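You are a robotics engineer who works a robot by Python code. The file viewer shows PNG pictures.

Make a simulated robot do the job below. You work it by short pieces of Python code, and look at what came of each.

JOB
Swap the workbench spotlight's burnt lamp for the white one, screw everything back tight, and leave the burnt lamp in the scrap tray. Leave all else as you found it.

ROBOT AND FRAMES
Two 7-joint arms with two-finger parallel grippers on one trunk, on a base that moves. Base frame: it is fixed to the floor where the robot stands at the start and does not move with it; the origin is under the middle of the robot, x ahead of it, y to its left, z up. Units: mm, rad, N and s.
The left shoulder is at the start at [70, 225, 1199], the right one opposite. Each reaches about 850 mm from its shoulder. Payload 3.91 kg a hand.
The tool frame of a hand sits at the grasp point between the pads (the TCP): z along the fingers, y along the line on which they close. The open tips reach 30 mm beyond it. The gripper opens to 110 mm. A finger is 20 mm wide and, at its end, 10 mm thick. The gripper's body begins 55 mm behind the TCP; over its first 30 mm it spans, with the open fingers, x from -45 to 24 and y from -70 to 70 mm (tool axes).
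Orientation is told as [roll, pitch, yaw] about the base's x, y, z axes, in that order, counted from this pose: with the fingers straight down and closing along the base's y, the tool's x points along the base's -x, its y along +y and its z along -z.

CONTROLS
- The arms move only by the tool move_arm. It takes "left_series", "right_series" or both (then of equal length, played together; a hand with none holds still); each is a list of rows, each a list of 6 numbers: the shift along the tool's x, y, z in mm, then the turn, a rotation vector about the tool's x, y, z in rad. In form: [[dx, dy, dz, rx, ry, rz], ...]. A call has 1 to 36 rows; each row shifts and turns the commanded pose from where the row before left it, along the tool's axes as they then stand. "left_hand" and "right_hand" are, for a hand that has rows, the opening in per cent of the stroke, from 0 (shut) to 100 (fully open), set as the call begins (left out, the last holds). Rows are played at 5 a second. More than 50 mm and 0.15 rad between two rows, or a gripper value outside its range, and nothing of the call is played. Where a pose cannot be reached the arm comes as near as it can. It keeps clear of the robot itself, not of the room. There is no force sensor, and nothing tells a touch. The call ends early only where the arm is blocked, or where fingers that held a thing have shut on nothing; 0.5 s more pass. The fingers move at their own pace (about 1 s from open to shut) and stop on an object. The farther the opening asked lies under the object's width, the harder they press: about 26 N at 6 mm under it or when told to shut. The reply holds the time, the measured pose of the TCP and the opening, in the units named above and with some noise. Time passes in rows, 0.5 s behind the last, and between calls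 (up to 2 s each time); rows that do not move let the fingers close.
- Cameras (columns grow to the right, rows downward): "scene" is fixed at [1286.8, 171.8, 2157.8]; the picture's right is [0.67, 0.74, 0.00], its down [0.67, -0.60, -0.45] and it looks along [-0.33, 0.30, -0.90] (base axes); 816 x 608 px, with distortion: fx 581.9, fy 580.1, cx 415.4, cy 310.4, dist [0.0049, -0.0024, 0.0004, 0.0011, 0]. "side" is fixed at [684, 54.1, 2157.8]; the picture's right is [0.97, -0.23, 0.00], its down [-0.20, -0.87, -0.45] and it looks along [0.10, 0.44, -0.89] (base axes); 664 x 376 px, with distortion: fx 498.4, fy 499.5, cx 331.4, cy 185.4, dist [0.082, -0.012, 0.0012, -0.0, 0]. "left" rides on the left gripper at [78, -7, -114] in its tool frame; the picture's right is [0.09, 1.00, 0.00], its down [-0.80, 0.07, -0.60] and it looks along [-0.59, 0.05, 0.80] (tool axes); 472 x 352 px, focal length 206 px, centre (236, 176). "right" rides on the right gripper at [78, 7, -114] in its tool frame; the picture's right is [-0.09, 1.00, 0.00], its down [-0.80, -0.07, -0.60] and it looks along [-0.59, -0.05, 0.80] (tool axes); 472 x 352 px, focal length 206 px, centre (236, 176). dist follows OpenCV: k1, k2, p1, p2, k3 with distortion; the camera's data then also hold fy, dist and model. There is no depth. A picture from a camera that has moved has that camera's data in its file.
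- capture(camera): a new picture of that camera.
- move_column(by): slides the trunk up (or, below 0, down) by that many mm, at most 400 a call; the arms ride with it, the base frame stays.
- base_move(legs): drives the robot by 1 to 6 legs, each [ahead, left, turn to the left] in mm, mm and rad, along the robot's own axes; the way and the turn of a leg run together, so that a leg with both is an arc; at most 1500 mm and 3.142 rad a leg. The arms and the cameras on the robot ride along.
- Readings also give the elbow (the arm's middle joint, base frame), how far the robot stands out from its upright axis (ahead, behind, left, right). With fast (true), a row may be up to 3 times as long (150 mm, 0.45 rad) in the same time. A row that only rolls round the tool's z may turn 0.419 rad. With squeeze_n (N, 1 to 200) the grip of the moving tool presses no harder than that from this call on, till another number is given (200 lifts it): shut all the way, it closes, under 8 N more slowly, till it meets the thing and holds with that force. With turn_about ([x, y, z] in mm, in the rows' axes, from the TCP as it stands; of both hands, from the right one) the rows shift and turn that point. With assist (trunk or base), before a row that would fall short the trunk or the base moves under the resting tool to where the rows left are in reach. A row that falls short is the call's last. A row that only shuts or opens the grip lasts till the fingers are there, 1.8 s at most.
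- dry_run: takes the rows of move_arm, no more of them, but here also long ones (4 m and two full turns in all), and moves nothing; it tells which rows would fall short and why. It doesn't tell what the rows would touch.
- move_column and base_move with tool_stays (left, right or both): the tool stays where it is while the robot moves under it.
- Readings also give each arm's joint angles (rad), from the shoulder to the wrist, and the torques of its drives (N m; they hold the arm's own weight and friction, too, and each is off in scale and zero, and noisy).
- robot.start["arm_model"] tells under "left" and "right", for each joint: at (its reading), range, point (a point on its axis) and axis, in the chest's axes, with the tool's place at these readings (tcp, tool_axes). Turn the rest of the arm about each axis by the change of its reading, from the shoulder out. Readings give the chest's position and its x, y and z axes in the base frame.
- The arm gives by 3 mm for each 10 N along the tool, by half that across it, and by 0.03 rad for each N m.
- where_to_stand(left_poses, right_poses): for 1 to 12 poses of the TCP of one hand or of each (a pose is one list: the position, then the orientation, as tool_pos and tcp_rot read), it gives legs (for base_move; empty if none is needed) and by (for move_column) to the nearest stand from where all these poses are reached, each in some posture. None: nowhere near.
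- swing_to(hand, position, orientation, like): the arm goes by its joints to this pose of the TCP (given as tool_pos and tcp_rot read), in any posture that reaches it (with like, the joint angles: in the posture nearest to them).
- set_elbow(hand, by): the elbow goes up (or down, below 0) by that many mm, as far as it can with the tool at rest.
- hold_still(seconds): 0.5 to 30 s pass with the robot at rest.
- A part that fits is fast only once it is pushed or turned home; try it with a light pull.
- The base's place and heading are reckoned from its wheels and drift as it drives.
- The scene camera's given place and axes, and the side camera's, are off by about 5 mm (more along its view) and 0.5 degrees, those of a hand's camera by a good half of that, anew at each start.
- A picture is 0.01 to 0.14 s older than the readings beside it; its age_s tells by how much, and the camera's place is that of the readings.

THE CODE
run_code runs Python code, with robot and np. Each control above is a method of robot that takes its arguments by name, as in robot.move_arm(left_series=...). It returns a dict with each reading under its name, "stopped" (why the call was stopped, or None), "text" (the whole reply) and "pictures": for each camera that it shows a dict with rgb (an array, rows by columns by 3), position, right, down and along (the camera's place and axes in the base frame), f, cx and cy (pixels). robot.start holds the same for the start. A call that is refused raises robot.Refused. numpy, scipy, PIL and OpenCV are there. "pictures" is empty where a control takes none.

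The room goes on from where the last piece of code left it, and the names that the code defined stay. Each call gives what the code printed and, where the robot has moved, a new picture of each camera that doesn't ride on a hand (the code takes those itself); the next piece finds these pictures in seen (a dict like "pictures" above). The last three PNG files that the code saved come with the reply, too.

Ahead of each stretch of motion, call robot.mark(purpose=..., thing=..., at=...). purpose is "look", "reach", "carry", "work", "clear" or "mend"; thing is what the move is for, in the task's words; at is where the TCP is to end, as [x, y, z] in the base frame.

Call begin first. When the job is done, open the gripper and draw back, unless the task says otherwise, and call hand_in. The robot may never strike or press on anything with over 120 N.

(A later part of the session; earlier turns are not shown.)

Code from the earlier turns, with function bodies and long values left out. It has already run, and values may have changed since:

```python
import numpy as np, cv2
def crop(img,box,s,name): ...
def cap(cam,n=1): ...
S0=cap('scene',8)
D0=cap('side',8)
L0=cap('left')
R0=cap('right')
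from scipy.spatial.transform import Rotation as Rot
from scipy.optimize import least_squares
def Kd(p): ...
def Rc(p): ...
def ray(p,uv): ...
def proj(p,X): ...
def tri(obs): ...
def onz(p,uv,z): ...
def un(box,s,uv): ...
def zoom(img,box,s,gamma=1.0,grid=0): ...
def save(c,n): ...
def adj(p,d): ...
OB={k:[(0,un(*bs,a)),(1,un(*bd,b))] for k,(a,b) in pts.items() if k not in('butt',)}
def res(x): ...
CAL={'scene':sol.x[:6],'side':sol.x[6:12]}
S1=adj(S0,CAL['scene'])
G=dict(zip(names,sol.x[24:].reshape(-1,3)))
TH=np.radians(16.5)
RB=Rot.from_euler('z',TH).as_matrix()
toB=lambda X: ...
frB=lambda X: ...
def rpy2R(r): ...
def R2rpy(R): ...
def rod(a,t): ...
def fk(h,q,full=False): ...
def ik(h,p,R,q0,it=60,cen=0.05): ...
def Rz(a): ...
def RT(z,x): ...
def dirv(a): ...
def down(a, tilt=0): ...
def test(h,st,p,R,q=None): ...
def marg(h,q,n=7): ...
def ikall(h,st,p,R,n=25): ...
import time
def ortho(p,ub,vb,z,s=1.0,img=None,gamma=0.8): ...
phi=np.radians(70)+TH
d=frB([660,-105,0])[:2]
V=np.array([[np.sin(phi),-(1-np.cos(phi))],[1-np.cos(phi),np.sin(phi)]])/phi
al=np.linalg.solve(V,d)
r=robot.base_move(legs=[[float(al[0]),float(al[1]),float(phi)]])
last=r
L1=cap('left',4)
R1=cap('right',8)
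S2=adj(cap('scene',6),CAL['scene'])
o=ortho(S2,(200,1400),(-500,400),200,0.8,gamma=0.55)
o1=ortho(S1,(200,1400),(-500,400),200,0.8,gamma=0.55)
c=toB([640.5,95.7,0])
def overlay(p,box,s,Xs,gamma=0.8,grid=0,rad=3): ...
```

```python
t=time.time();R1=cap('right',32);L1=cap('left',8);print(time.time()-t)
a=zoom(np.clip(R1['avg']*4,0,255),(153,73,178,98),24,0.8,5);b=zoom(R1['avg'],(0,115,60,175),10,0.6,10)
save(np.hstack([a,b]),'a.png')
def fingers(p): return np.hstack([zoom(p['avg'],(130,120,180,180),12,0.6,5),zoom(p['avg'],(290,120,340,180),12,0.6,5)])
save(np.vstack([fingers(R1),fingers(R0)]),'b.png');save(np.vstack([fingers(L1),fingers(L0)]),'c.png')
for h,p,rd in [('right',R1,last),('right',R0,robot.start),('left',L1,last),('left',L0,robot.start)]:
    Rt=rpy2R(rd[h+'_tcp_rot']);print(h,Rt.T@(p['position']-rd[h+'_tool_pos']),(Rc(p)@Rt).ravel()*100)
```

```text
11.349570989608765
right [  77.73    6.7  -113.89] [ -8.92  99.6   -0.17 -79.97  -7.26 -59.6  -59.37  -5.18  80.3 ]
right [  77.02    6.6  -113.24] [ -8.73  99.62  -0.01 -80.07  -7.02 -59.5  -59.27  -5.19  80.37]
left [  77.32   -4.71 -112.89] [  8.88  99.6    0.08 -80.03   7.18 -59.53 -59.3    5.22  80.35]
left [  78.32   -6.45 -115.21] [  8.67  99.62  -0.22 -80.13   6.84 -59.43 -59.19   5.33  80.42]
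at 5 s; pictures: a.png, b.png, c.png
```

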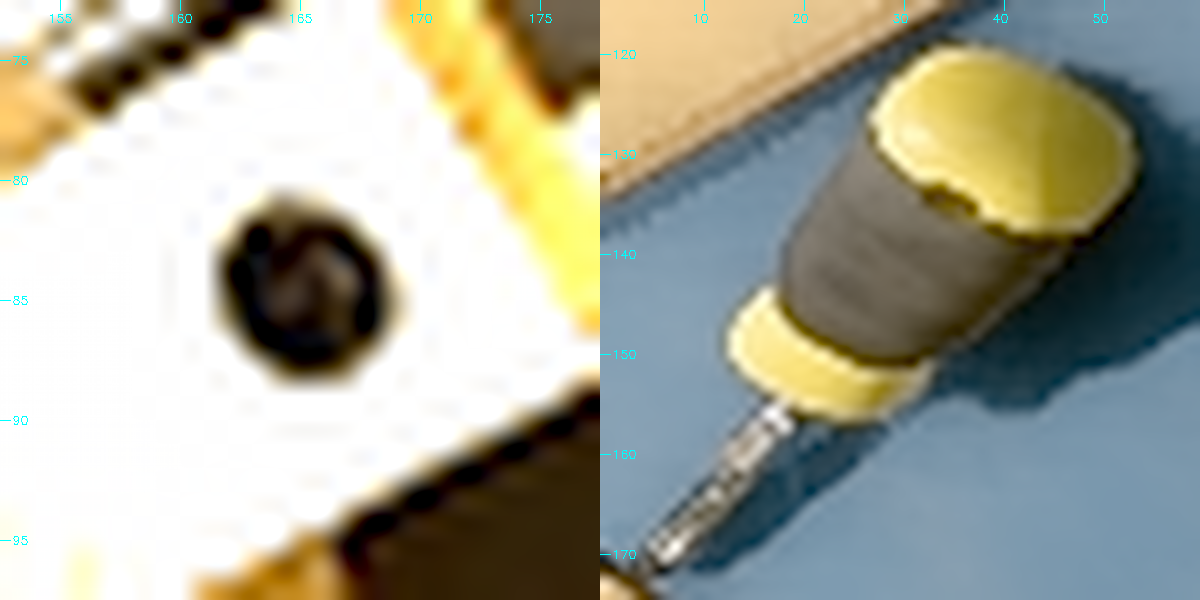

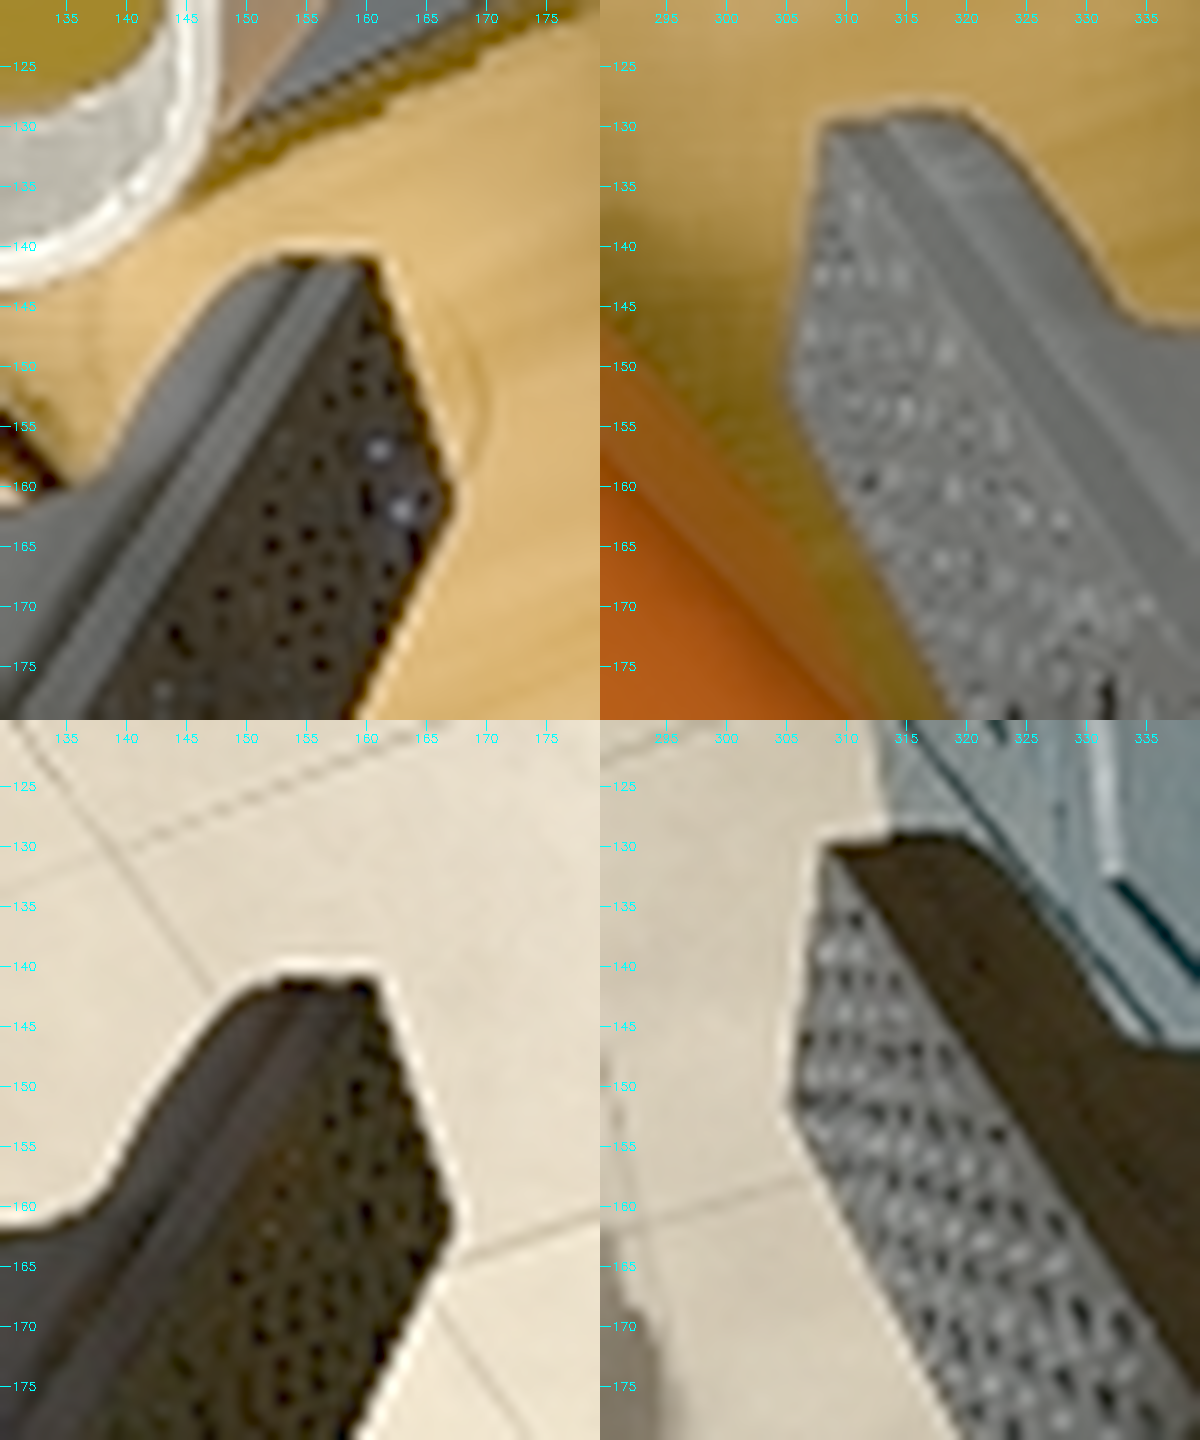

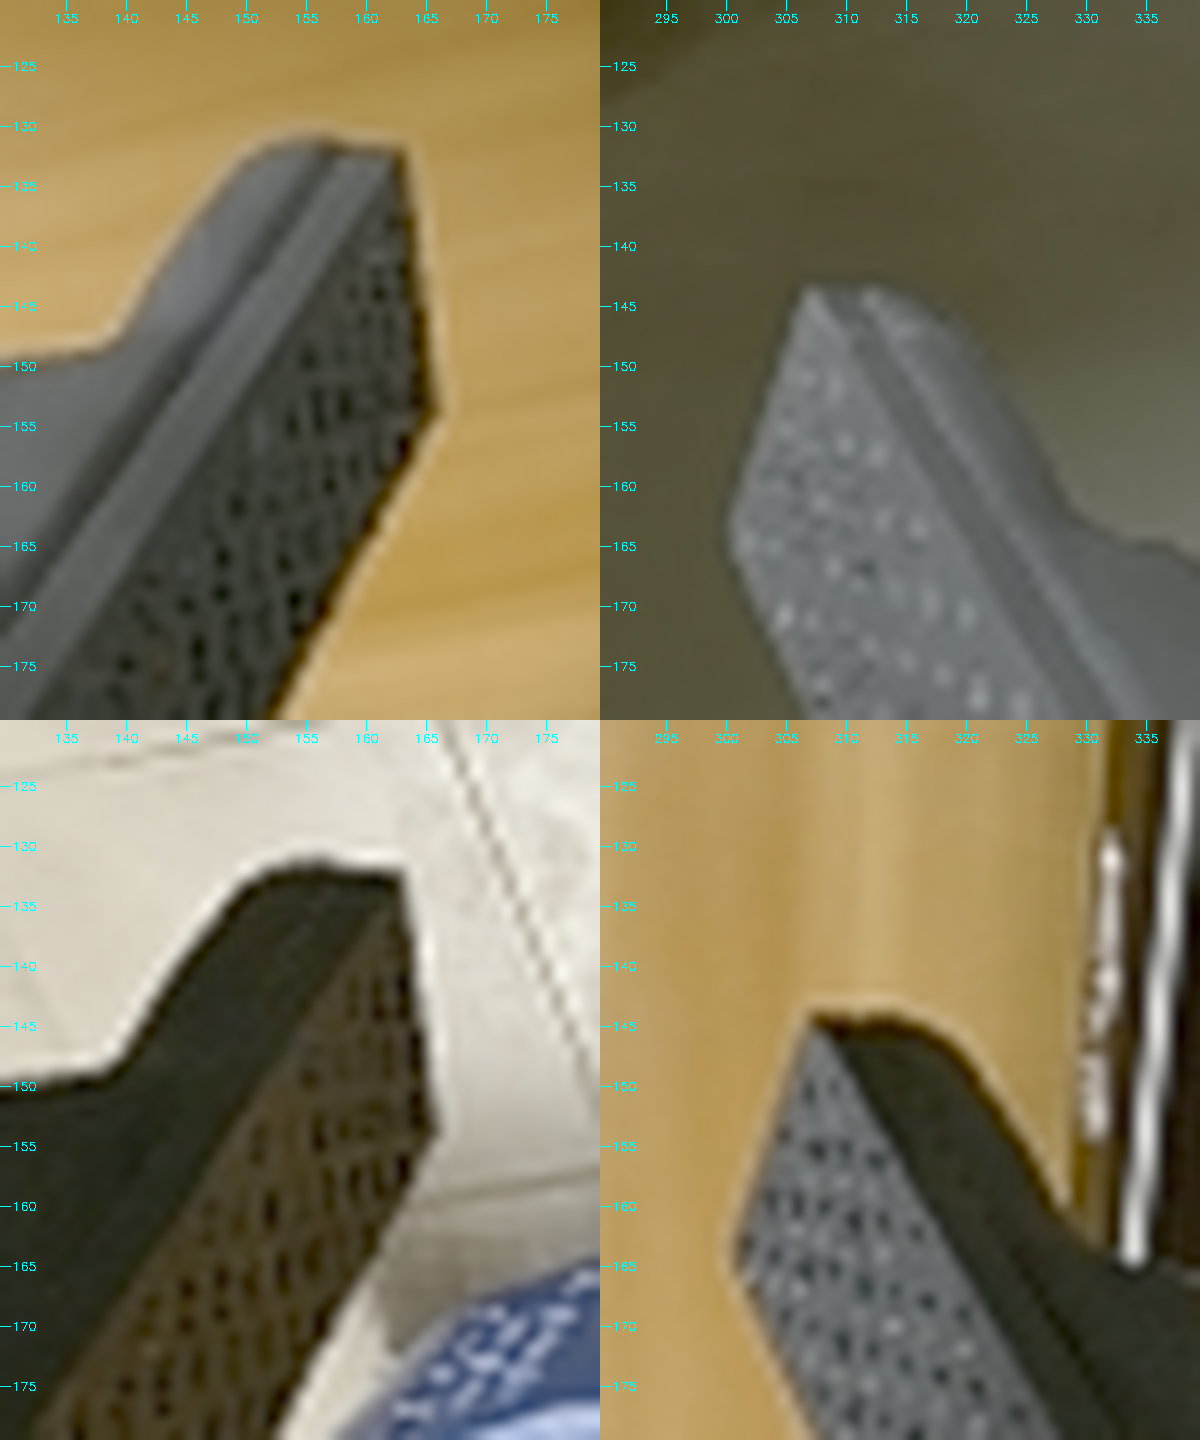

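```python
def mount(h):
    s=1 if h=='right' else -1;a=np.arctan2(.595,.8037)
    Rm=np.array([[0,1,0],[-np.cos(a),0,-np.sin(a)],[-np.sin(a),0,np.cos(a)]])@Rz(5*s).T
    return dict(position=Rz(5*s)@np.array([78,0,-114.]),right=Rm[0],down=Rm[1],along=Rm[2],f=206.2,cx=235.5,cy=175.5)
M0={h:mount(h) for h in('left','right')}
def xf(p,R,t):
    q=dict(p);q['position']=R@p['position']+t;q['right'],q['down'],q['along']=Rc(p)@R.T;return q
def tool_from_cam(h,p):
    R=Rc(p).T@Rc(M0[h]);return RB.T@(p['position']-R@M0[h]['position']),RB.T@R
def tool_read(h,rd): return toB(rd[h+'_tool_pos']),RB.T@rpy2R(rd[h+'_tcp_rot'])
def tool_fk(h,rd):
    C=Rot.from_matrix(np.array(rd['chest axes']).T).as_matrix();p,R=fk(h,rd[h+'_joint angles']);return toB(C@p+rd['chest position']),RB.T@C@R
def fproj(p,X):
    Xc=(np.atleast_2d(X)-p['position'])@np.array([p['right'],p['down'],p['along']]).T;x=Xc[:,0]/Xc[:,2];y=Xc[:,1]/Xc[:,2]
    if 'dist' in p:
        d=p['dist'];r2=x*x+y*y;k=1+d[0]*r2+d[1]*r2*r2
        x,y=x*k+2*d[2]*x*y+d[3]*(r2+2*x*x),y*k+d[2]*(r2+2*y*y)+2*d[3]*x*y
    return np.stack([x*p['f']+p['cx'],y*p.get('fy',p['f'])+p['cy']],1)
PIC={}
def addpic(n,cam,p,stand):
    PIC[n]=dict(cam=cam,stand=stand,p=p,pose=tool_from_cam(cam,p) if cam in M0 else None)
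for n,c,p,s in [('S0','scene',S0,0),('D0','side',D0,0),('L0','left',L0,0),('R0','right',R0,0),('L1','left',L1,1),('R1','right',R1,1)]: addpic(n,c,p,s)
OBS={k:{['S0','D0','L0','R0'][c]:uv for c,uv in v} for k,v in OB.items()}
def ob(pic,box,s,**kw):
    for k,uv in kw.items(): OBS.setdefault(k,{})[pic]=un(box,s,uv)
ob('R1',(0,0),6,plateFL=(1140,38),plateFR=(510,463),plateBL=(1376,537),screwL=(992,513),lamp=(593,1056),holeL=(284,1144),holeR=(224,1170),earLF=(1007,440),earLB=(1066,527))
ob('L1',(0,0),5,cornF=(1300,105),R=(1150,590),plateFL=(171,532),plateBL=(394,797))
FING={'right':[((10,-55.1,30),(160.7,140.8)),((-10,-55.1,30),(167.5,161.3)),((10,55.1,30),(307.9,129.6)),((-10,55.1,30),(305.1,152.3))],
      'left':[((10,-55,30),(163.0,132.0)),((-10,-55,30),(166.0,153.7)),((10,55,30),(306.5,143.4)),((-10,55,30),(300.1,164.8))]}
SAMEZ=[('screwL','screwR'),('holeL','holeR'),('trayFL','trayFR'),('trayFL','trayBR'),('plateFL','plateFR'),('plateFL','plateBR'),('plateFL','plateBL'),('cornF','cornB'),('earLF','earLB')]
PAR={};PT={};CUR=1
def camof(n,par=None):
    par=PAR if par is None else par;P=PIC[n];z=np.zeros(6)
    if P['cam'] in M0:
        t,R=P['pose'];d=par.get('pose'+n,z)
        c=xf(adj(M0[P['cam']],par.get('m'+P['cam'],z)),Rot.from_rotvec(d[3:]).as_matrix()@R,t+d[:3])
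        c['avg']=P['p']['avg']
    else: c=xf(adj(P['p'],par.get('m'+P['cam'],z)),RB.T,np.zeros(3))
    if P['stand']!=CUR:
        s=par.get('st%d'%P['stand'],np.zeros(3));R=Rz(np.degrees(s[2]));o=np.array([650,-90,0.]);c=xf(c,R,o-R@o+[s[0],s[1],0])
    return c
def BA(verbose=True,psig=(0.5,0.001)):
    sig={'mscene':[4,4,5,.006,.006,.006],'mside':[4,4,5,.006,.006,.006],'mleft':[2,2,2.5,.004,.004,.004],'mright':[2,2,2.5,.004,.004,.004]}
    nm=[k for k,v in OBS.items() if len(v)>1];used=sorted({n for k in nm for n in OBS[k]})
    for n in used:
        P=PIC[n]
        if P['cam'] in M0: sig['pose'+n]=[psig[0]]*3+[psig[1]]*3
        if P['stand']!=CUR: sig['st%d'%P['stand']]=[30,30,.03]
    keys=list(sig);sg=np.concatenate([sig[k] for k in keys]);ix=np.cumsum([0]+[len(sig[k]) for k in keys])
    x0=np.concatenate([PAR.get(k,np.zeros(len(sig[k]))) for k in keys])/sg
    X0=np.array([tri([(camof(n),uv) for n,uv in OBS[k].items()])[0] for k in nm])
    by={n:([i for i,k in enumerate(nm) if n in OBS[k]],np.array([OBS[k][n] for k in nm if n in OBS[k]])) for n in used}
    def unp(x): return {k:(x[:len(sg)]*sg)[ix[i]:ix[i+1]] for i,k in enumerate(keys)},x[len(sg):].reshape(-1,3)
    def res(x):
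        par,X=unp(x);r=[x[:len(sg)]]
        for n in used: r.append(((fproj(camof(n,par),X[by[n][0]])-by[n][1])/0.35).ravel())
        for h in FING: r.append(((fproj(adj(M0[h],par['m'+h]),np.array([a for a,b in FING[h]]))-[b for a,b in FING[h]])/0.35).ravel())
        r.append([(X[nm.index(a),2]-X[nm.index(b),2])/.7 for a,b in SAMEZ if a in nm and b in nm])
        return np.concatenate(r)
    so=least_squares(res,np.r_[x0,X0.ravel()],loss='soft_l1',f_scale=2,max_nfev=25)
    par,X=unp(so.x);PAR.update(par);PT.update(dict(zip(nm,X)))
    if verbose:
        print('cost',so.cost,len(so.fun)-len(so.x))
        for k in keys: print(k,par[k]*([1,1,1,1000,1000,1000] if len(par[k])==6 else [1,1,1000]))
        for k in nm: print(k,PT[k],{n:round(float(np.linalg.norm(fproj(camof(n),PT[k])[0]-uv)),1) for n,uv in OBS[k].items()})
        for h in FING: print(h,(fproj(MC(h),np.array([a for a,b in FING[h]]))-[b for a,b in FING[h]]).ravel())
MC=lambda h:adj(M0[h],PAR['m'+h])
t=time.time();BA();print(time.time()-t)
for h in M0:
    print(h,PIC[h[0].upper()+'1']['pose'][0],tool_read(h,last)[0],tool_fk(h,last)[0])
def stand(rd,z=None):
    c=toB(rd['chest position']);a=np.array(rd['chest axes'][0]);return (c[0],c[1],np.degrees(np.arctan2(a[1],a[0])-TH),c[2] if z is None else z)
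for z in (1200,1260):
  for tilt in(-20,0,20):
    print(z,tilt,test('right',stand(last,z),(1124,285,948),down(11,tilt)))
```

```text
cost 41.353689441576826 74
mscene [  3.13  -1.2   -0.19 -12.14  -1.24  -2.54]
mside [ 0.65 -2.03 -1.59  1.31 -1.74  4.01]
mleft [ 2.13  0.86  0.29  4.84  0.79 -0.55]
mright [-0.65  0.18  2.62 -1.99 -2.7  -5.96]
st0 [-15.65   6.08   3.89]
poseL0 [ 0.04 -0.21  0.04 -0.29 -0.    0.01]
poseL1 [-0.13  0.05  0.01 -0.07  0.06 -0.  ]
poseR0 [-0.08  0.28  0.11  0.38  0.03  0.06]
poseR1 [ 0.14 -0.05 -0.15  0.16 -0.21  0.11]
screwL [ 771.96  297.42 1031.08] {'S0': 0.2, 'D0': 0.2, 'R1': 0.2}
screwR [ 875.36  300.89 1030.98] {'S0': 0.1, 'D0': 0.1}
lamp [1001.65  384.19  971.65] {'S0': 0.1, 'D0': 0.1, 'R1': 0.2}
holeL [1187.44  383.67  926.03] {'S0': 0.1, 'D0': 0.2, 'R0': 0.2, 'R1': 0.1}
holeR [1220.43  383.81  925.92] {'S0': 0.2, 'D0': 0.5, 'R0': 0.3, 'R1': 0.1}
tip [1226.44  310.26  927.74] {'S0': 0.0, 'D0': 0.0}
trayFL [963.99 248.99 918.91] {'S0': 0.2, 'D0': 0.2}
trayFR [1240.19  249.78  918.71] {'S0': 0.3, 'D0': 0.4}
trayBR [1238.73  430.56  919.03] {'S0': 0.6, 'D0': 0.6}
plateFL [726.4  236.02 918.  ] {'S0': 0.7, 'D0': 0.8, 'R0': 0.5, 'R1': 0.5, 'L1': 0.3}
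plateFR [924.78 243.74 919.  ] {'S0': 0.6, 'D0': 0.3, 'R1': 0.6}
plateBR [920.3  361.68 917.89] {'S0': 0.2, 'D0': 0.2}
hoodtop [ 823.78  300.87 1064.62] {'S0': 0.1, 'D0': 0.1}
collar [1126.09  290.01  934.88] {'S0': 0.1, 'D0': 0.1}
plus [ 494.25  542.45 1006.63] {'S0': 0.6, 'D0': 0.3, 'L0': 0.1}
dot [492.89 541.37 940.66] {'S0': 0.4, 'D0': 0.5, 'L0': 0.0}
cornF [293.71 212.57 906.44] {'S0': 0.3, 'L0': 0.2, 'L1': 0.2}
cornB [294.34 779.65 906.29] {'S0': 0.6, 'D0': 0.6}
R [377.19 346.23 913.86] {'S0': 0.2, 'D0': 0.3, 'L0': 0.2, 'L1': 0.2}
plateBL [722.24 354.85 918.34] {'R1': 0.2, 'L1': 0.3}
right [-0.09 -0.51  0.4   1.09  0.06 -0.51 -0.38  0.41]
left [ 0.05 -0.56  0.03  0.73  0.27 -0.09 -0.35 -0.03]
0.9448153972625732
left [ 349.25  285.47 1188.51] [ 351.13  284.38 1189.6 ] [ 351.37  280.25 1190.85]
right [ 708.09  348.03 1168.08] [ 707.98  347.95 1168.1 ] [ 709.82  344.64 1169.26]
1200 -20 (array([ 2.15,  0.74, -2.57,  1.4 , -0.99,  0.86, -3.  ]), np.float64(24.3), array([1125.,   28., 1312.]))
1200 0 (array([ 2.08,  0.86, -2.29,  1.59, -1.25,  0.32, -3.  ]), np.float64(2.2), array([1143.,    6., 1289.]))
1200 20 (array([ 2.05,  0.83, -2.23,  1.76, -1.34, -0.08, -2.81]), np.float64(0.0), array([1139.,   18., 1287.]))
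1260 -20 (array([ 2.  ,  0.74, -2.57,  1.36, -0.88,  0.8 , -3.  ]), np.float64(13.7), array([1129.,   42., 1341.]))
1260 0 (array([ 1.92,  0.86, -2.26,  1.55, -1.16,  0.23, -3.  ]), np.float64(2.5), array([1147.,   18., 1318.]))
1260 20 (array([ 1.85,  0.84, -2.17,  1.71, -1.28, -0.2 , -2.82]), np.float64(0.0), array([1144.,   29., 1309.]))
at 5 s; pictures: none, as the robot has not moved
```

```python
for h in FING: FING[h]=[((np.sign(a[0])*9.55,a[1],a[2]),b) for a,b in FING[h]]
from scipy.spatial.transform import Slerp
def blend(a,b,w=.5): return a[0]+(b[0]-a[0])*w,Rot.from_rotvec(w*Rot.from_matrix(b[1]@a[1].T).as_rotvec()).as_matrix()@a[1]
def dpose(a,b): return np.r_[b[0]-a[0],1000*Rot.from_matrix(b[1]@a[1].T).as_rotvec()]
CMD={h:blend(PIC[h[0].upper()+'1']['pose'],tool_read(h,last)) for h in M0}
def plan(start,wps,sm=2.0,n=None):
    # wps: (p,R[,mm per row[,rad per row]]); returns smooth list of poses
    P=[start];T=[0]
    for w in wps:
        p=np.array(w[0],float);R=P[-1][1] if w[1] is None else w[1];v=w[2] if len(w)>2 else 42;om=w[3] if len(w)>3 else .135
        T.append(T[-1]+max(np.linalg.norm(p-P[-1][0])/v,Rot.from_matrix(R@P[-1][1].T).magnitude()/om,1e-3));P.append((p,R))
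    if n is None: n=max(1,int(np.ceil(T[-1]+sm-1e-6)))
    sl=Slerp(T,Rot.from_matrix([a[1] for a in P]));PP=np.array([a[0] for a in P]);out=[]
    for i in range(1,n+1):
        ts=np.clip(i/n*(T[-1]+sm)-np.linspace(0,sm,9),0,T[-1])
        out.append((np.array([np.interp(ts,T,PP[:,k]).mean() for k in range(3)]),sl(ts).mean().as_matrix()))
    out[-1]=P[-1];return out
def rows(start,poses):
    o=[];a=start
    for b in poses:
        o.append([float(x) for x in np.r_[a[1].T@(b[0]-a[0]),Rot.from_matrix(a[1].T@b[1]).as_rotvec()]]);a=b
    return o
LOG=[]
def status(hs=('left','right')):
    for h in hs:
        print(h,'cmd',CMD[h][0],'read-cmd',dpose(CMD[h],tool_read(h,last)),'gap',last[h+'_finger_gap'],'\n   q',np.array(last[h+'_joint angles']),'tau',np.array(last[h+'_joint torques']),'elbow',toB(last[h+'_elbow']).round(),'chest z',last['chest position'][2])
def play(quiet=False,**kw):
    global last
    a={};ps={h:kw.pop(h) for h in('left','right') if h in kw};n=max(len(p) for p in ps.values())
    for h,p in ps.items(): a[h+'_series']=rows(CMD[h],p+[p[-1]]*(n-len(p)))
    for h in('left','right'):
        if h+'_gap' in kw: a[h+'_hand']=float(kw.pop(h+'_gap'))/1.1
    r=robot.move_arm(**a,**kw);last=r
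    for h,p in ps.items(): CMD[h]=p[-1]
    LOG.append((dict(CMD),{k:v for k,v in r.items() if k!='pictures'}))
    ex=[l for l in r['text'].split('\n') if l.split(':')[0] not in robot.start]
    if r['stopped'] or ex: print('!!',r['stopped'],ex)
    if not quiet: status(tuple(ps))
    return r
def dry(**ps):
    n=max(len(p) for p in ps.values())
    r=robot.dry_run(**{h+'_series':rows(CMD[h],p+[p[-1]]*(n-len(p))) for h,p in ps.items()});print('dry',n,r['text']);return r
def mark(purpose,thing,p): robot.mark(purpose=purpose,thing=thing,at=[round(float(x),1) for x in frB(p)])
def shot(n,h,k=8):
    p=cap(h,k);addpic(n,h,p,CUR);PIC[n]['read']=tool_read(h,last);PIC[n]['cmd']=CMD[h];PIC[n]['campose']=PIC[n]['pose']
    print(n,'cam-cmd',dpose(CMD[h],PIC[n]['pose']),'read-cmd',dpose(CMD[h],PIC[n]['read']))
    PIC[n]['pose']=blend(PIC[n]['pose'],PIC[n]['read']);return camof(n)
pl=plan(CMD['right'],[((860,318,1128),down(42,4))])
dry(right=pl)
mark('reach','screwdriver',(1126,290,948))
play(right=pl,right_gap=70)
print(last['pictures'].keys())
c=shot('R2','right',16)
save(overlay(c,(0,0,472,230),4,list(PT.values()),grid=20),'a.png')
```

```text
dry 6 every row is in reach
!! None ["right joints allow a turn about the tool's z of: [5.934, -0.349]"]
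right cmd [ 860.  318. 1128.] read-cmd [-0.01 -0.16 -1.1  -0.41  3.42  5.12] gap 70.1 
   q [ 2.65  0.24 -2.29  1.83 -0.96  0.84 -2.73] tau [ 9.84  3.74  2.6  -8.6  -0.27 -0.24 -0.09] elbow [ 975.   26. 1453.] chest z 1197.6
dict_keys([])
R2 cam-cmd [-0.31 -2.23 -2.27 -0.96  3.14  2.18] read-cmd [-0.01 -0.16 -1.1  -0.41  3.42  5.12]
at 7 s; pictures: scene, side, a.png
```

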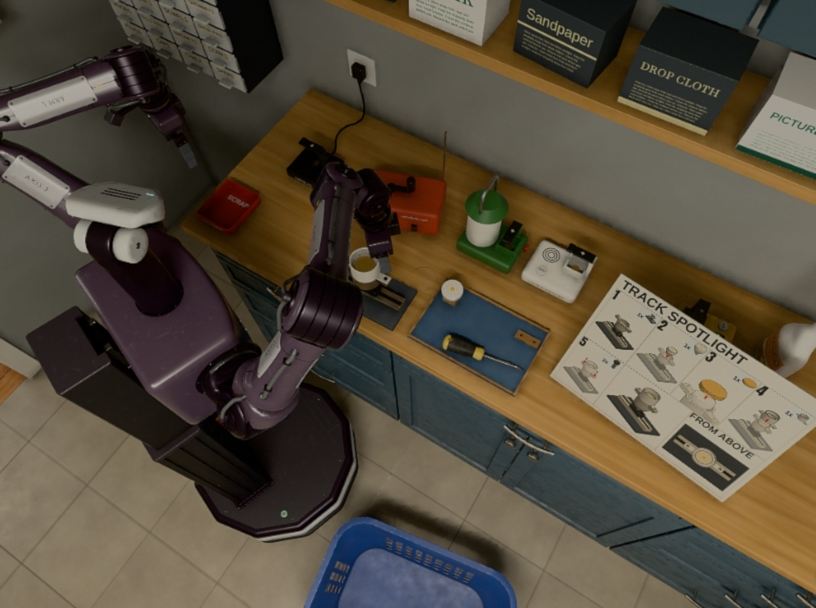

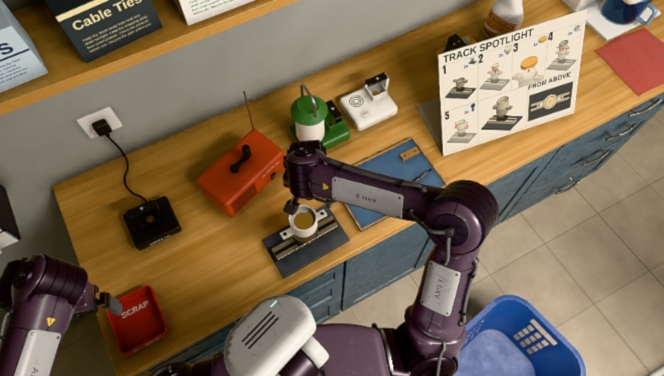

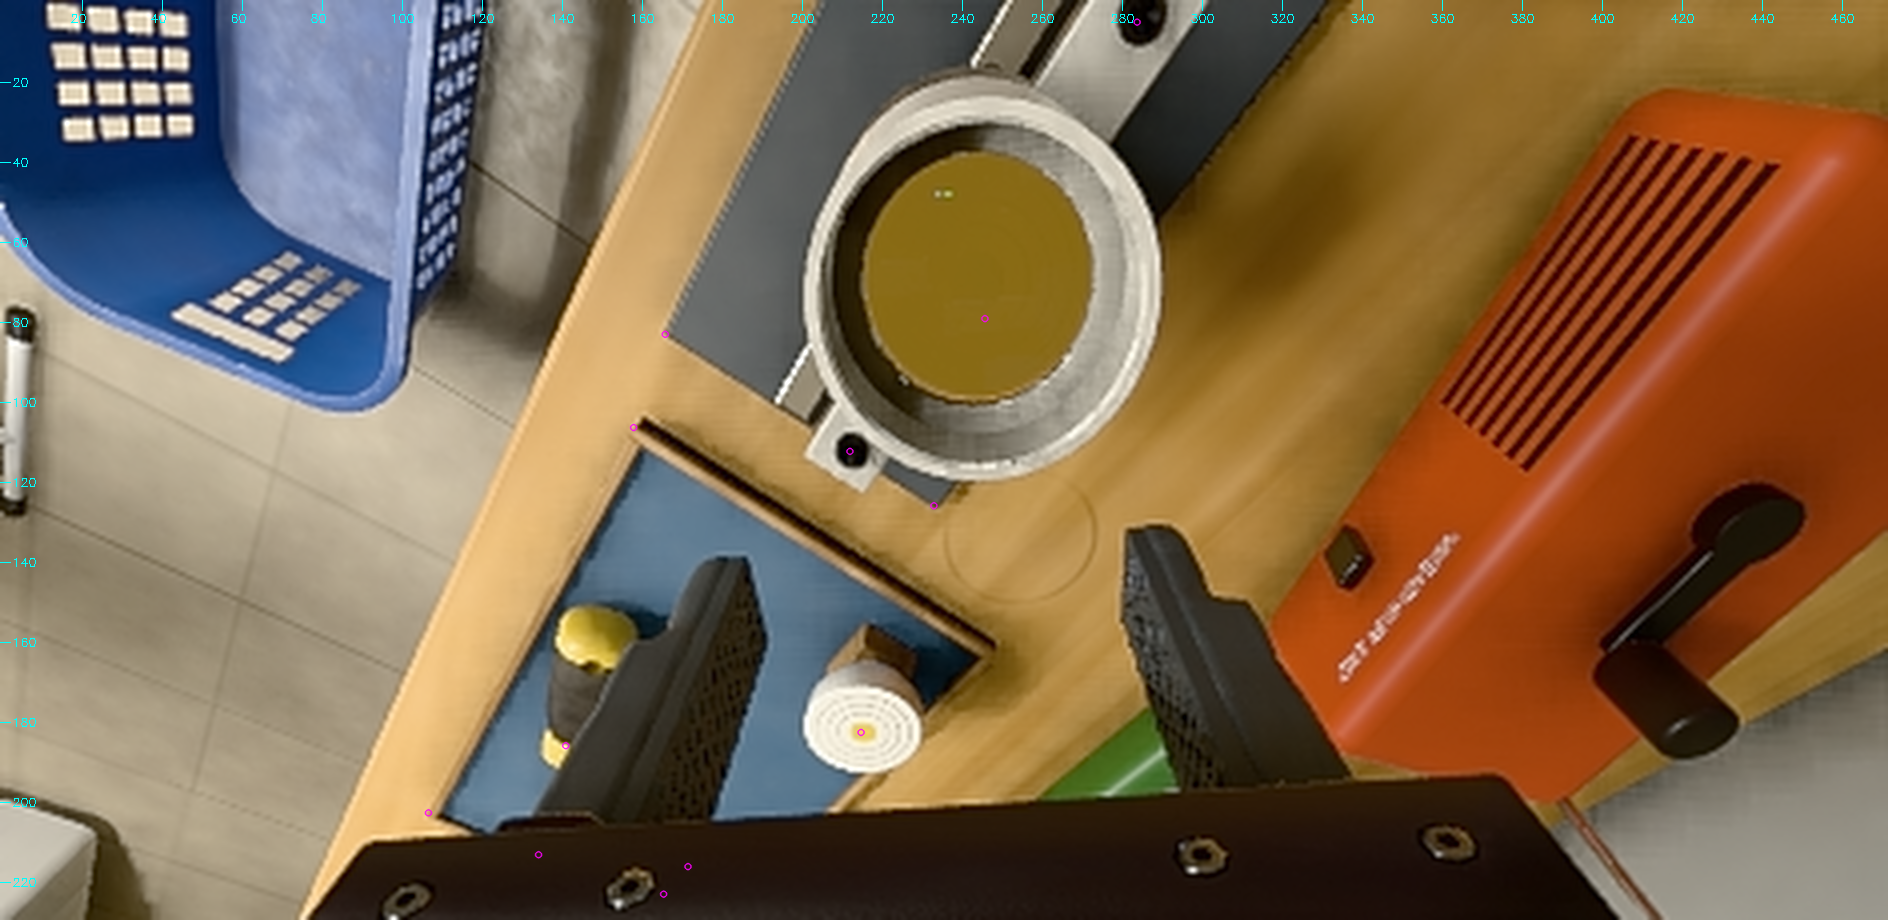

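```python
p=PIC['R2']['p']
save(np.hstack([zoom(np.clip(p['avg']*3,0,255),(272,0,297,25),24,0.8,5),zoom(np.clip(p['avg']*3,0,255),(200,100,225,125),24,0.8,5),zoom(p['avg'],(192,150,242,200),12,1,5)]),'b.png')
Rg=down(11.3,8)
pre=np.array([1128,290.3,948])-65*Rg[:,2]
pl=plan(CMD['right'],[((1040,298,1095),down(18,8)),(pre,Rg)])
dry(right=pl+plan(pl[-1],[(pre+65*Rg[:,2],Rg)]))
play(right=pl,right_gap=52)
c=shot('R3','right',16)
save(overlay(c,(0,0,472,230),4,list(PT.values()),grid=20),'a.png')
```

```text
dry 14 every row is in reach
!! None ["right joints allow a turn about the tool's z of: [5.934, 0.0]"]
right cmd [1119.13  288.53 1012.37] read-cmd [-0.01  0.32  0.03  4.55 -2.53  3.36] gap 52.0 
   q [ 2.37  0.75 -2.48  1.72 -1.23  0.36 -2.89] tau [10.85 -3.98  4.45 -5.73 -0.14 -0.34 -0.06] elbow [1116.    0. 1349.] chest z 1198.3
R3 cam-cmd [ 0.14 -0.16  0.39  2.57 -0.06  0.65] read-cmd [-0.01  0.32  0.03  4.55 -2.53  3.36]
at 10 s; pictures: scene, side, b.png, a.png
```

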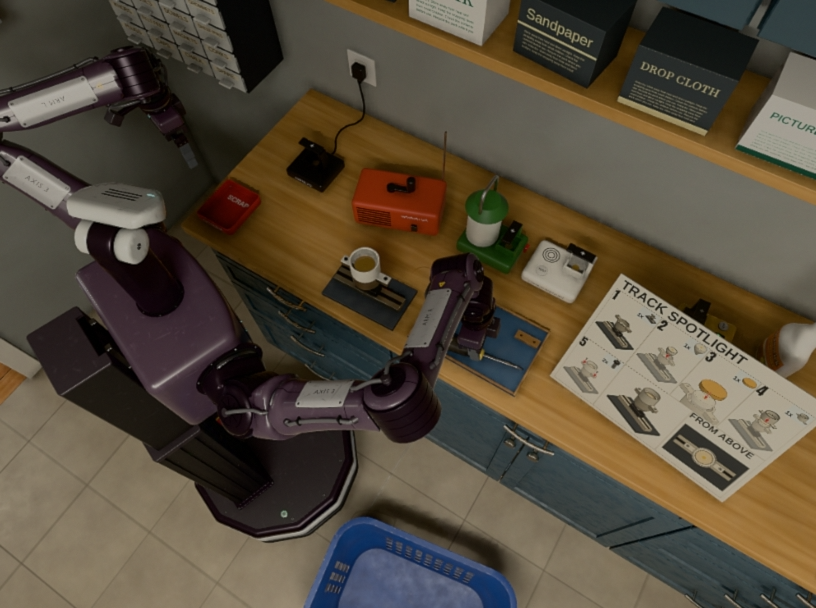

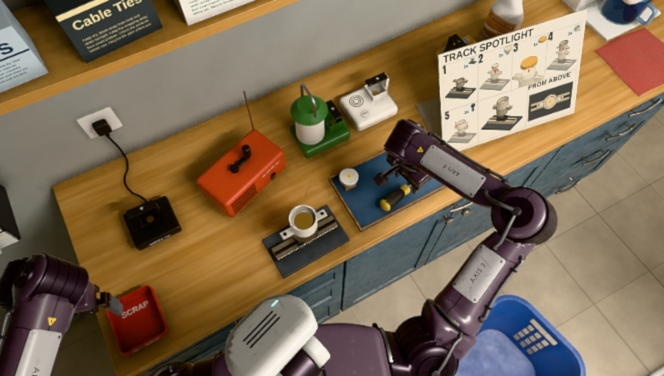

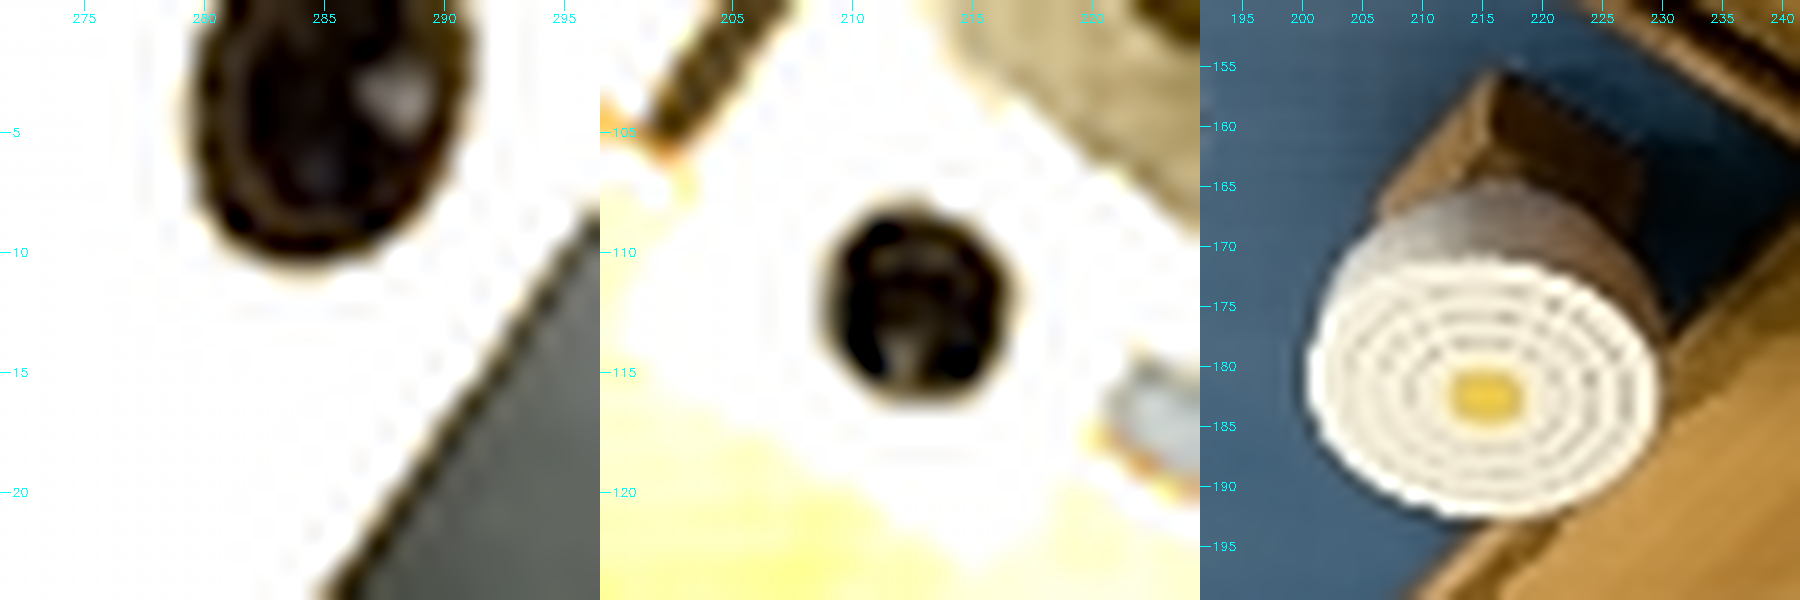

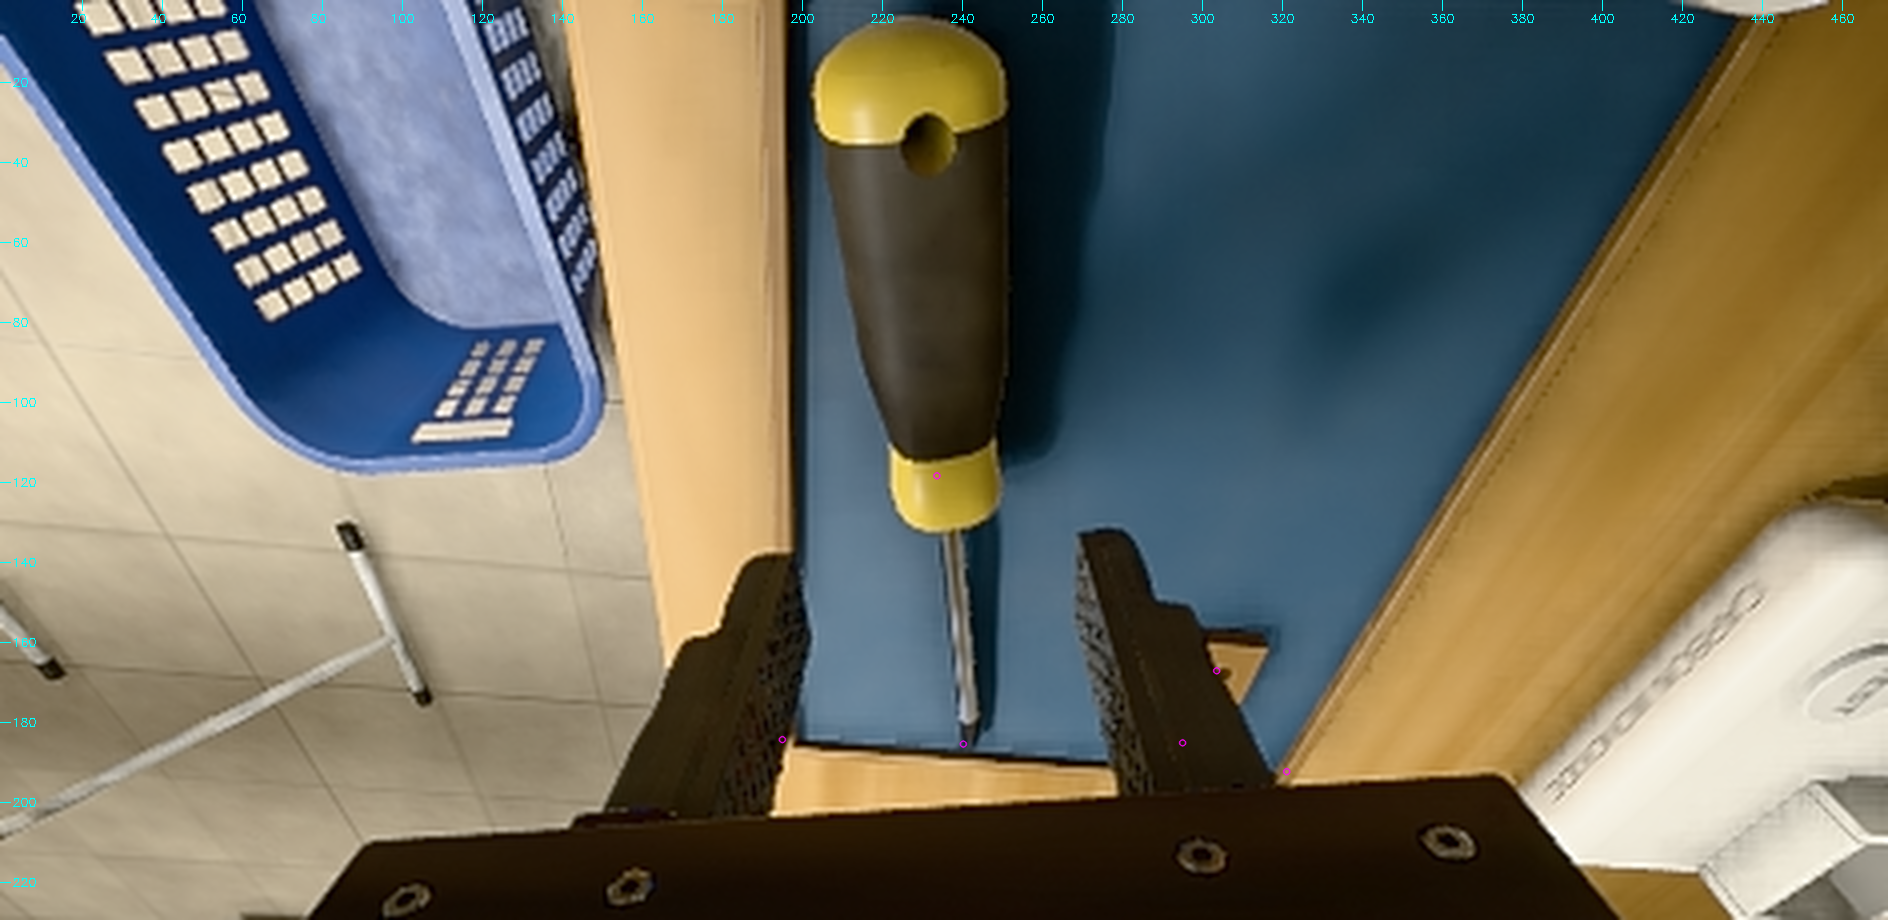

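```python
ob('R2',(0,0),4,plateFR=(667,337),screwR=(851,452),lamp=(863,732),screwL=(1141,17),earRF=(805,452),earRB=(863,491),trayBLi=(984,652),trayFLi=(641,447),trayFRi=(441,816))
ob('R1',(0,0),6,trayFLi=(424,575),trayBRi=(299,1240))
ob('R3',(0,0),4,holeL=(1223,673),tip=(967,746),trayFRi=(797,741),trayBRi=(1273,773))
OBS['earRF'].update(S0=un((330,238),9,(514,419)),D0=un((265,190),9,(1286-720,227)))
OBS['earRB'].update(S0=un((330,238),9,(553,361)),D0=un((265,190),9,(1249-720,172)))
OBS['earLF'].update(S0=un((330,238),9,(97,206)),D0=un((265,190),9,(886-720,449)))
OBS['earLB'].update(S0=un((330,238),9,(138,153)),D0=un((265,190),9,(850-720,392)))
BA()
def orthoB(c,ub,vb,z,s=1.0,gamma=0.8,grid=10,frame=None,gain=1):
    us=np.arange(ub[0],ub[1],1/s);vs=np.arange(vb[1],vb[0],-1/s);U,V=np.meshgrid(us,vs)
    X=np.stack([U.ravel(),V.ravel(),np.full(U.size,z)],1)
    if frame is not None: X=X@frame[1].T+frame[0]
    uv=fproj(c,X).astype(np.float32)
    im=cv2.remap(np.asarray(c['avg'],np.float32),uv[:,0].reshape(U.shape),uv[:,1].reshape(U.shape),cv2.INTER_CUBIC)
    im=(255*(np.clip(im*gain,0,255)/255)**gamma).astype(np.uint8)
    if grid:
        for x in range(int(ub[0]//grid+1)*grid,int(ub[1]),grid):
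            X=int(round((x-ub[0])*s));cv2.line(im,(X,0),(X,8),(0,255,255),1);cv2.putText(im,str(x),(X-12,20),0,0.4,(0,255,255),1)
            for y in range(int(vb[0]//grid+1)*grid,int(vb[1]),grid): cv2.circle(im,(X,int(round((vb[1]-y)*s))),1,(0,255,255),-1)
        for y in range(int(vb[0]//grid+1)*grid,int(vb[1]),grid):
            Y=int(round((vb[1]-y)*s));cv2.line(im,(0,Y),(8,Y),(0,255,255),1);cv2.putText(im,str(y),(10,Y+4),0,0.4,(0,255,255),1)
    return im
F=(np.array([1126,290,930.]),Rz(11.3))
save(np.vstack([orthoB(camof(n),(-100,115),(-30,30),0,7,0.6,frame=F) for n in('R3','S0','D0')]),'a.png')
save(zoom(PIC['R3']['p']['avg'],(228,165,256,193),24,0.6,5),'b.png')
```

```text
cost 45.95184995839127 102
mscene [  1.9   -1.8   -1.02 -11.64  -1.55  -2.22]
mside [ 1.02 -2.29 -2.19  1.43 -1.61  4.59]
mleft [ 2.    1.01  0.41  6.06  0.66 -0.96]
mright [-0.54  0.36  2.9  -0.73 -4.66 -6.21]
st0 [-14.75   6.9    5.36]
poseL0 [ 0.05 -0.27  0.04 -0.33 -0.01 -0.07]
poseL1 [-0.1   0.08  0.04 -0.04 -0.04  0.2 ]
poseR0 [-0.08  0.35  0.22  0.64 -0.31  0.15]
poseR1 [-0.09 -0.06 -0.07  0.12 -0.3   0.51]
poseR2 [ 0.25  0.01  0.16 -0.09 -0.18 -0.58]
poseR3 [-0.06 -0.03 -0.38 -0.06  0.16  0.03]
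screwL [ 771.68  297.64 1032.06] {'S0': 0.1, 'D0': 0.1, 'R1': 0.2, 'R2': 0.1}
screwR [ 875.44  301.35 1032.05] {'S0': 0.1, 'D0': 0.2, 'R2': 0.0}
lamp [1001.23  384.74  972.8 ] {'S0': 0.2, 'D0': 0.1, 'R1': 0.3, 'R2': 0.0}
holeL [1186.66  384.63  927.7 ] {'S0': 0.1, 'D0': 0.2, 'R0': 0.1, 'R1': 0.2, 'R3': 0.2}
holeR [1219.66  384.57  927.57] {'S0': 0.2, 'D0': 0.4, 'R0': 0.4, 'R1': 0.2}
tip [1225.84  311.44  929.15] {'S0': 0.1, 'D0': 0.0, 'R3': 0.0}
trayFL [963.92 249.76 920.08] {'S0': 0.1, 'D0': 0.2}
trayFR [1239.69  251.1   919.88] {'S0': 0.3, 'D0': 0.4}
trayBR [1237.9   431.63  920.2 ] {'S0': 0.6, 'D0': 0.6}
plateFL [726.67 236.5  918.68] {'S0': 0.7, 'D0': 0.8, 'R0': 0.5, 'R1': 0.6, 'L1': 0.4}
plateFR [925.3  244.74 919.76] {'S0': 0.8, 'D0': 0.4, 'R1': 0.4, 'R2': 0.5}
plateBR [920.05 362.4  918.6 ] {'S0': 0.1, 'D0': 0.1}
hoodtop [ 823.81  301.24 1065.58] {'S0': 0.1, 'D0': 0.1}
collar [1125.68  291.03  936.05] {'S0': 0.1, 'D0': 0.1}
plus [ 493.92  542.47 1006.69] {'S0': 0.6, 'D0': 0.3, 'L0': 0.1}
dot [492.58 541.35 940.8 ] {'S0': 0.4, 'D0': 0.5, 'L0': 0.0}
cornF [294.25 212.58 906.7 ] {'S0': 0.3, 'L0': 0.2, 'L1': 0.1}
cornB [293.78 779.06 906.55] {'S0': 0.5, 'D0': 0.6}
R [377.46 346.21 914.08] {'S0': 0.2, 'D0': 0.3, 'L0': 0.1, 'L1': 0.2}
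plateBL [722.38 355.16 918.99] {'R1': 0.1, 'L1': 0.3}
earLF [ 763.12  288.57 1027.91] {'R1': 0.3, 'S0': 0.1, 'D0': 0.6}
earLB [ 761.93  306.18 1027.83] {'R1': 0.2, 'S0': 0.5, 'D0': 0.5}
earRF [ 885.18  292.8  1026.45] {'R2': 0.1, 'S0': 0.2, 'D0': 0.5}
earRB [ 884.58  310.79 1027.68] {'R2': 0.1, 'S0': 0.0, 'D0': 0.3}
trayFLi [968.73 255.68 922.36] {'R2': 0.5, 'R1': 0.5}
trayFRi [1236.15  255.73  922.58] {'R2': 0.5, 'R3': 0.3}
trayBRi [1238.97  425.1   919.91] {'R1': 0.1, 'R3': 0.0}
right [-0.03 -0.15  0.15  0.46  0.07 -0.02 -0.25 -0.15]
left [ 0.07 -0.18 -0.09  0.1   0.21  0.41 -0.12 -0.48]
at 10 s; pictures: a.png, b.png
```

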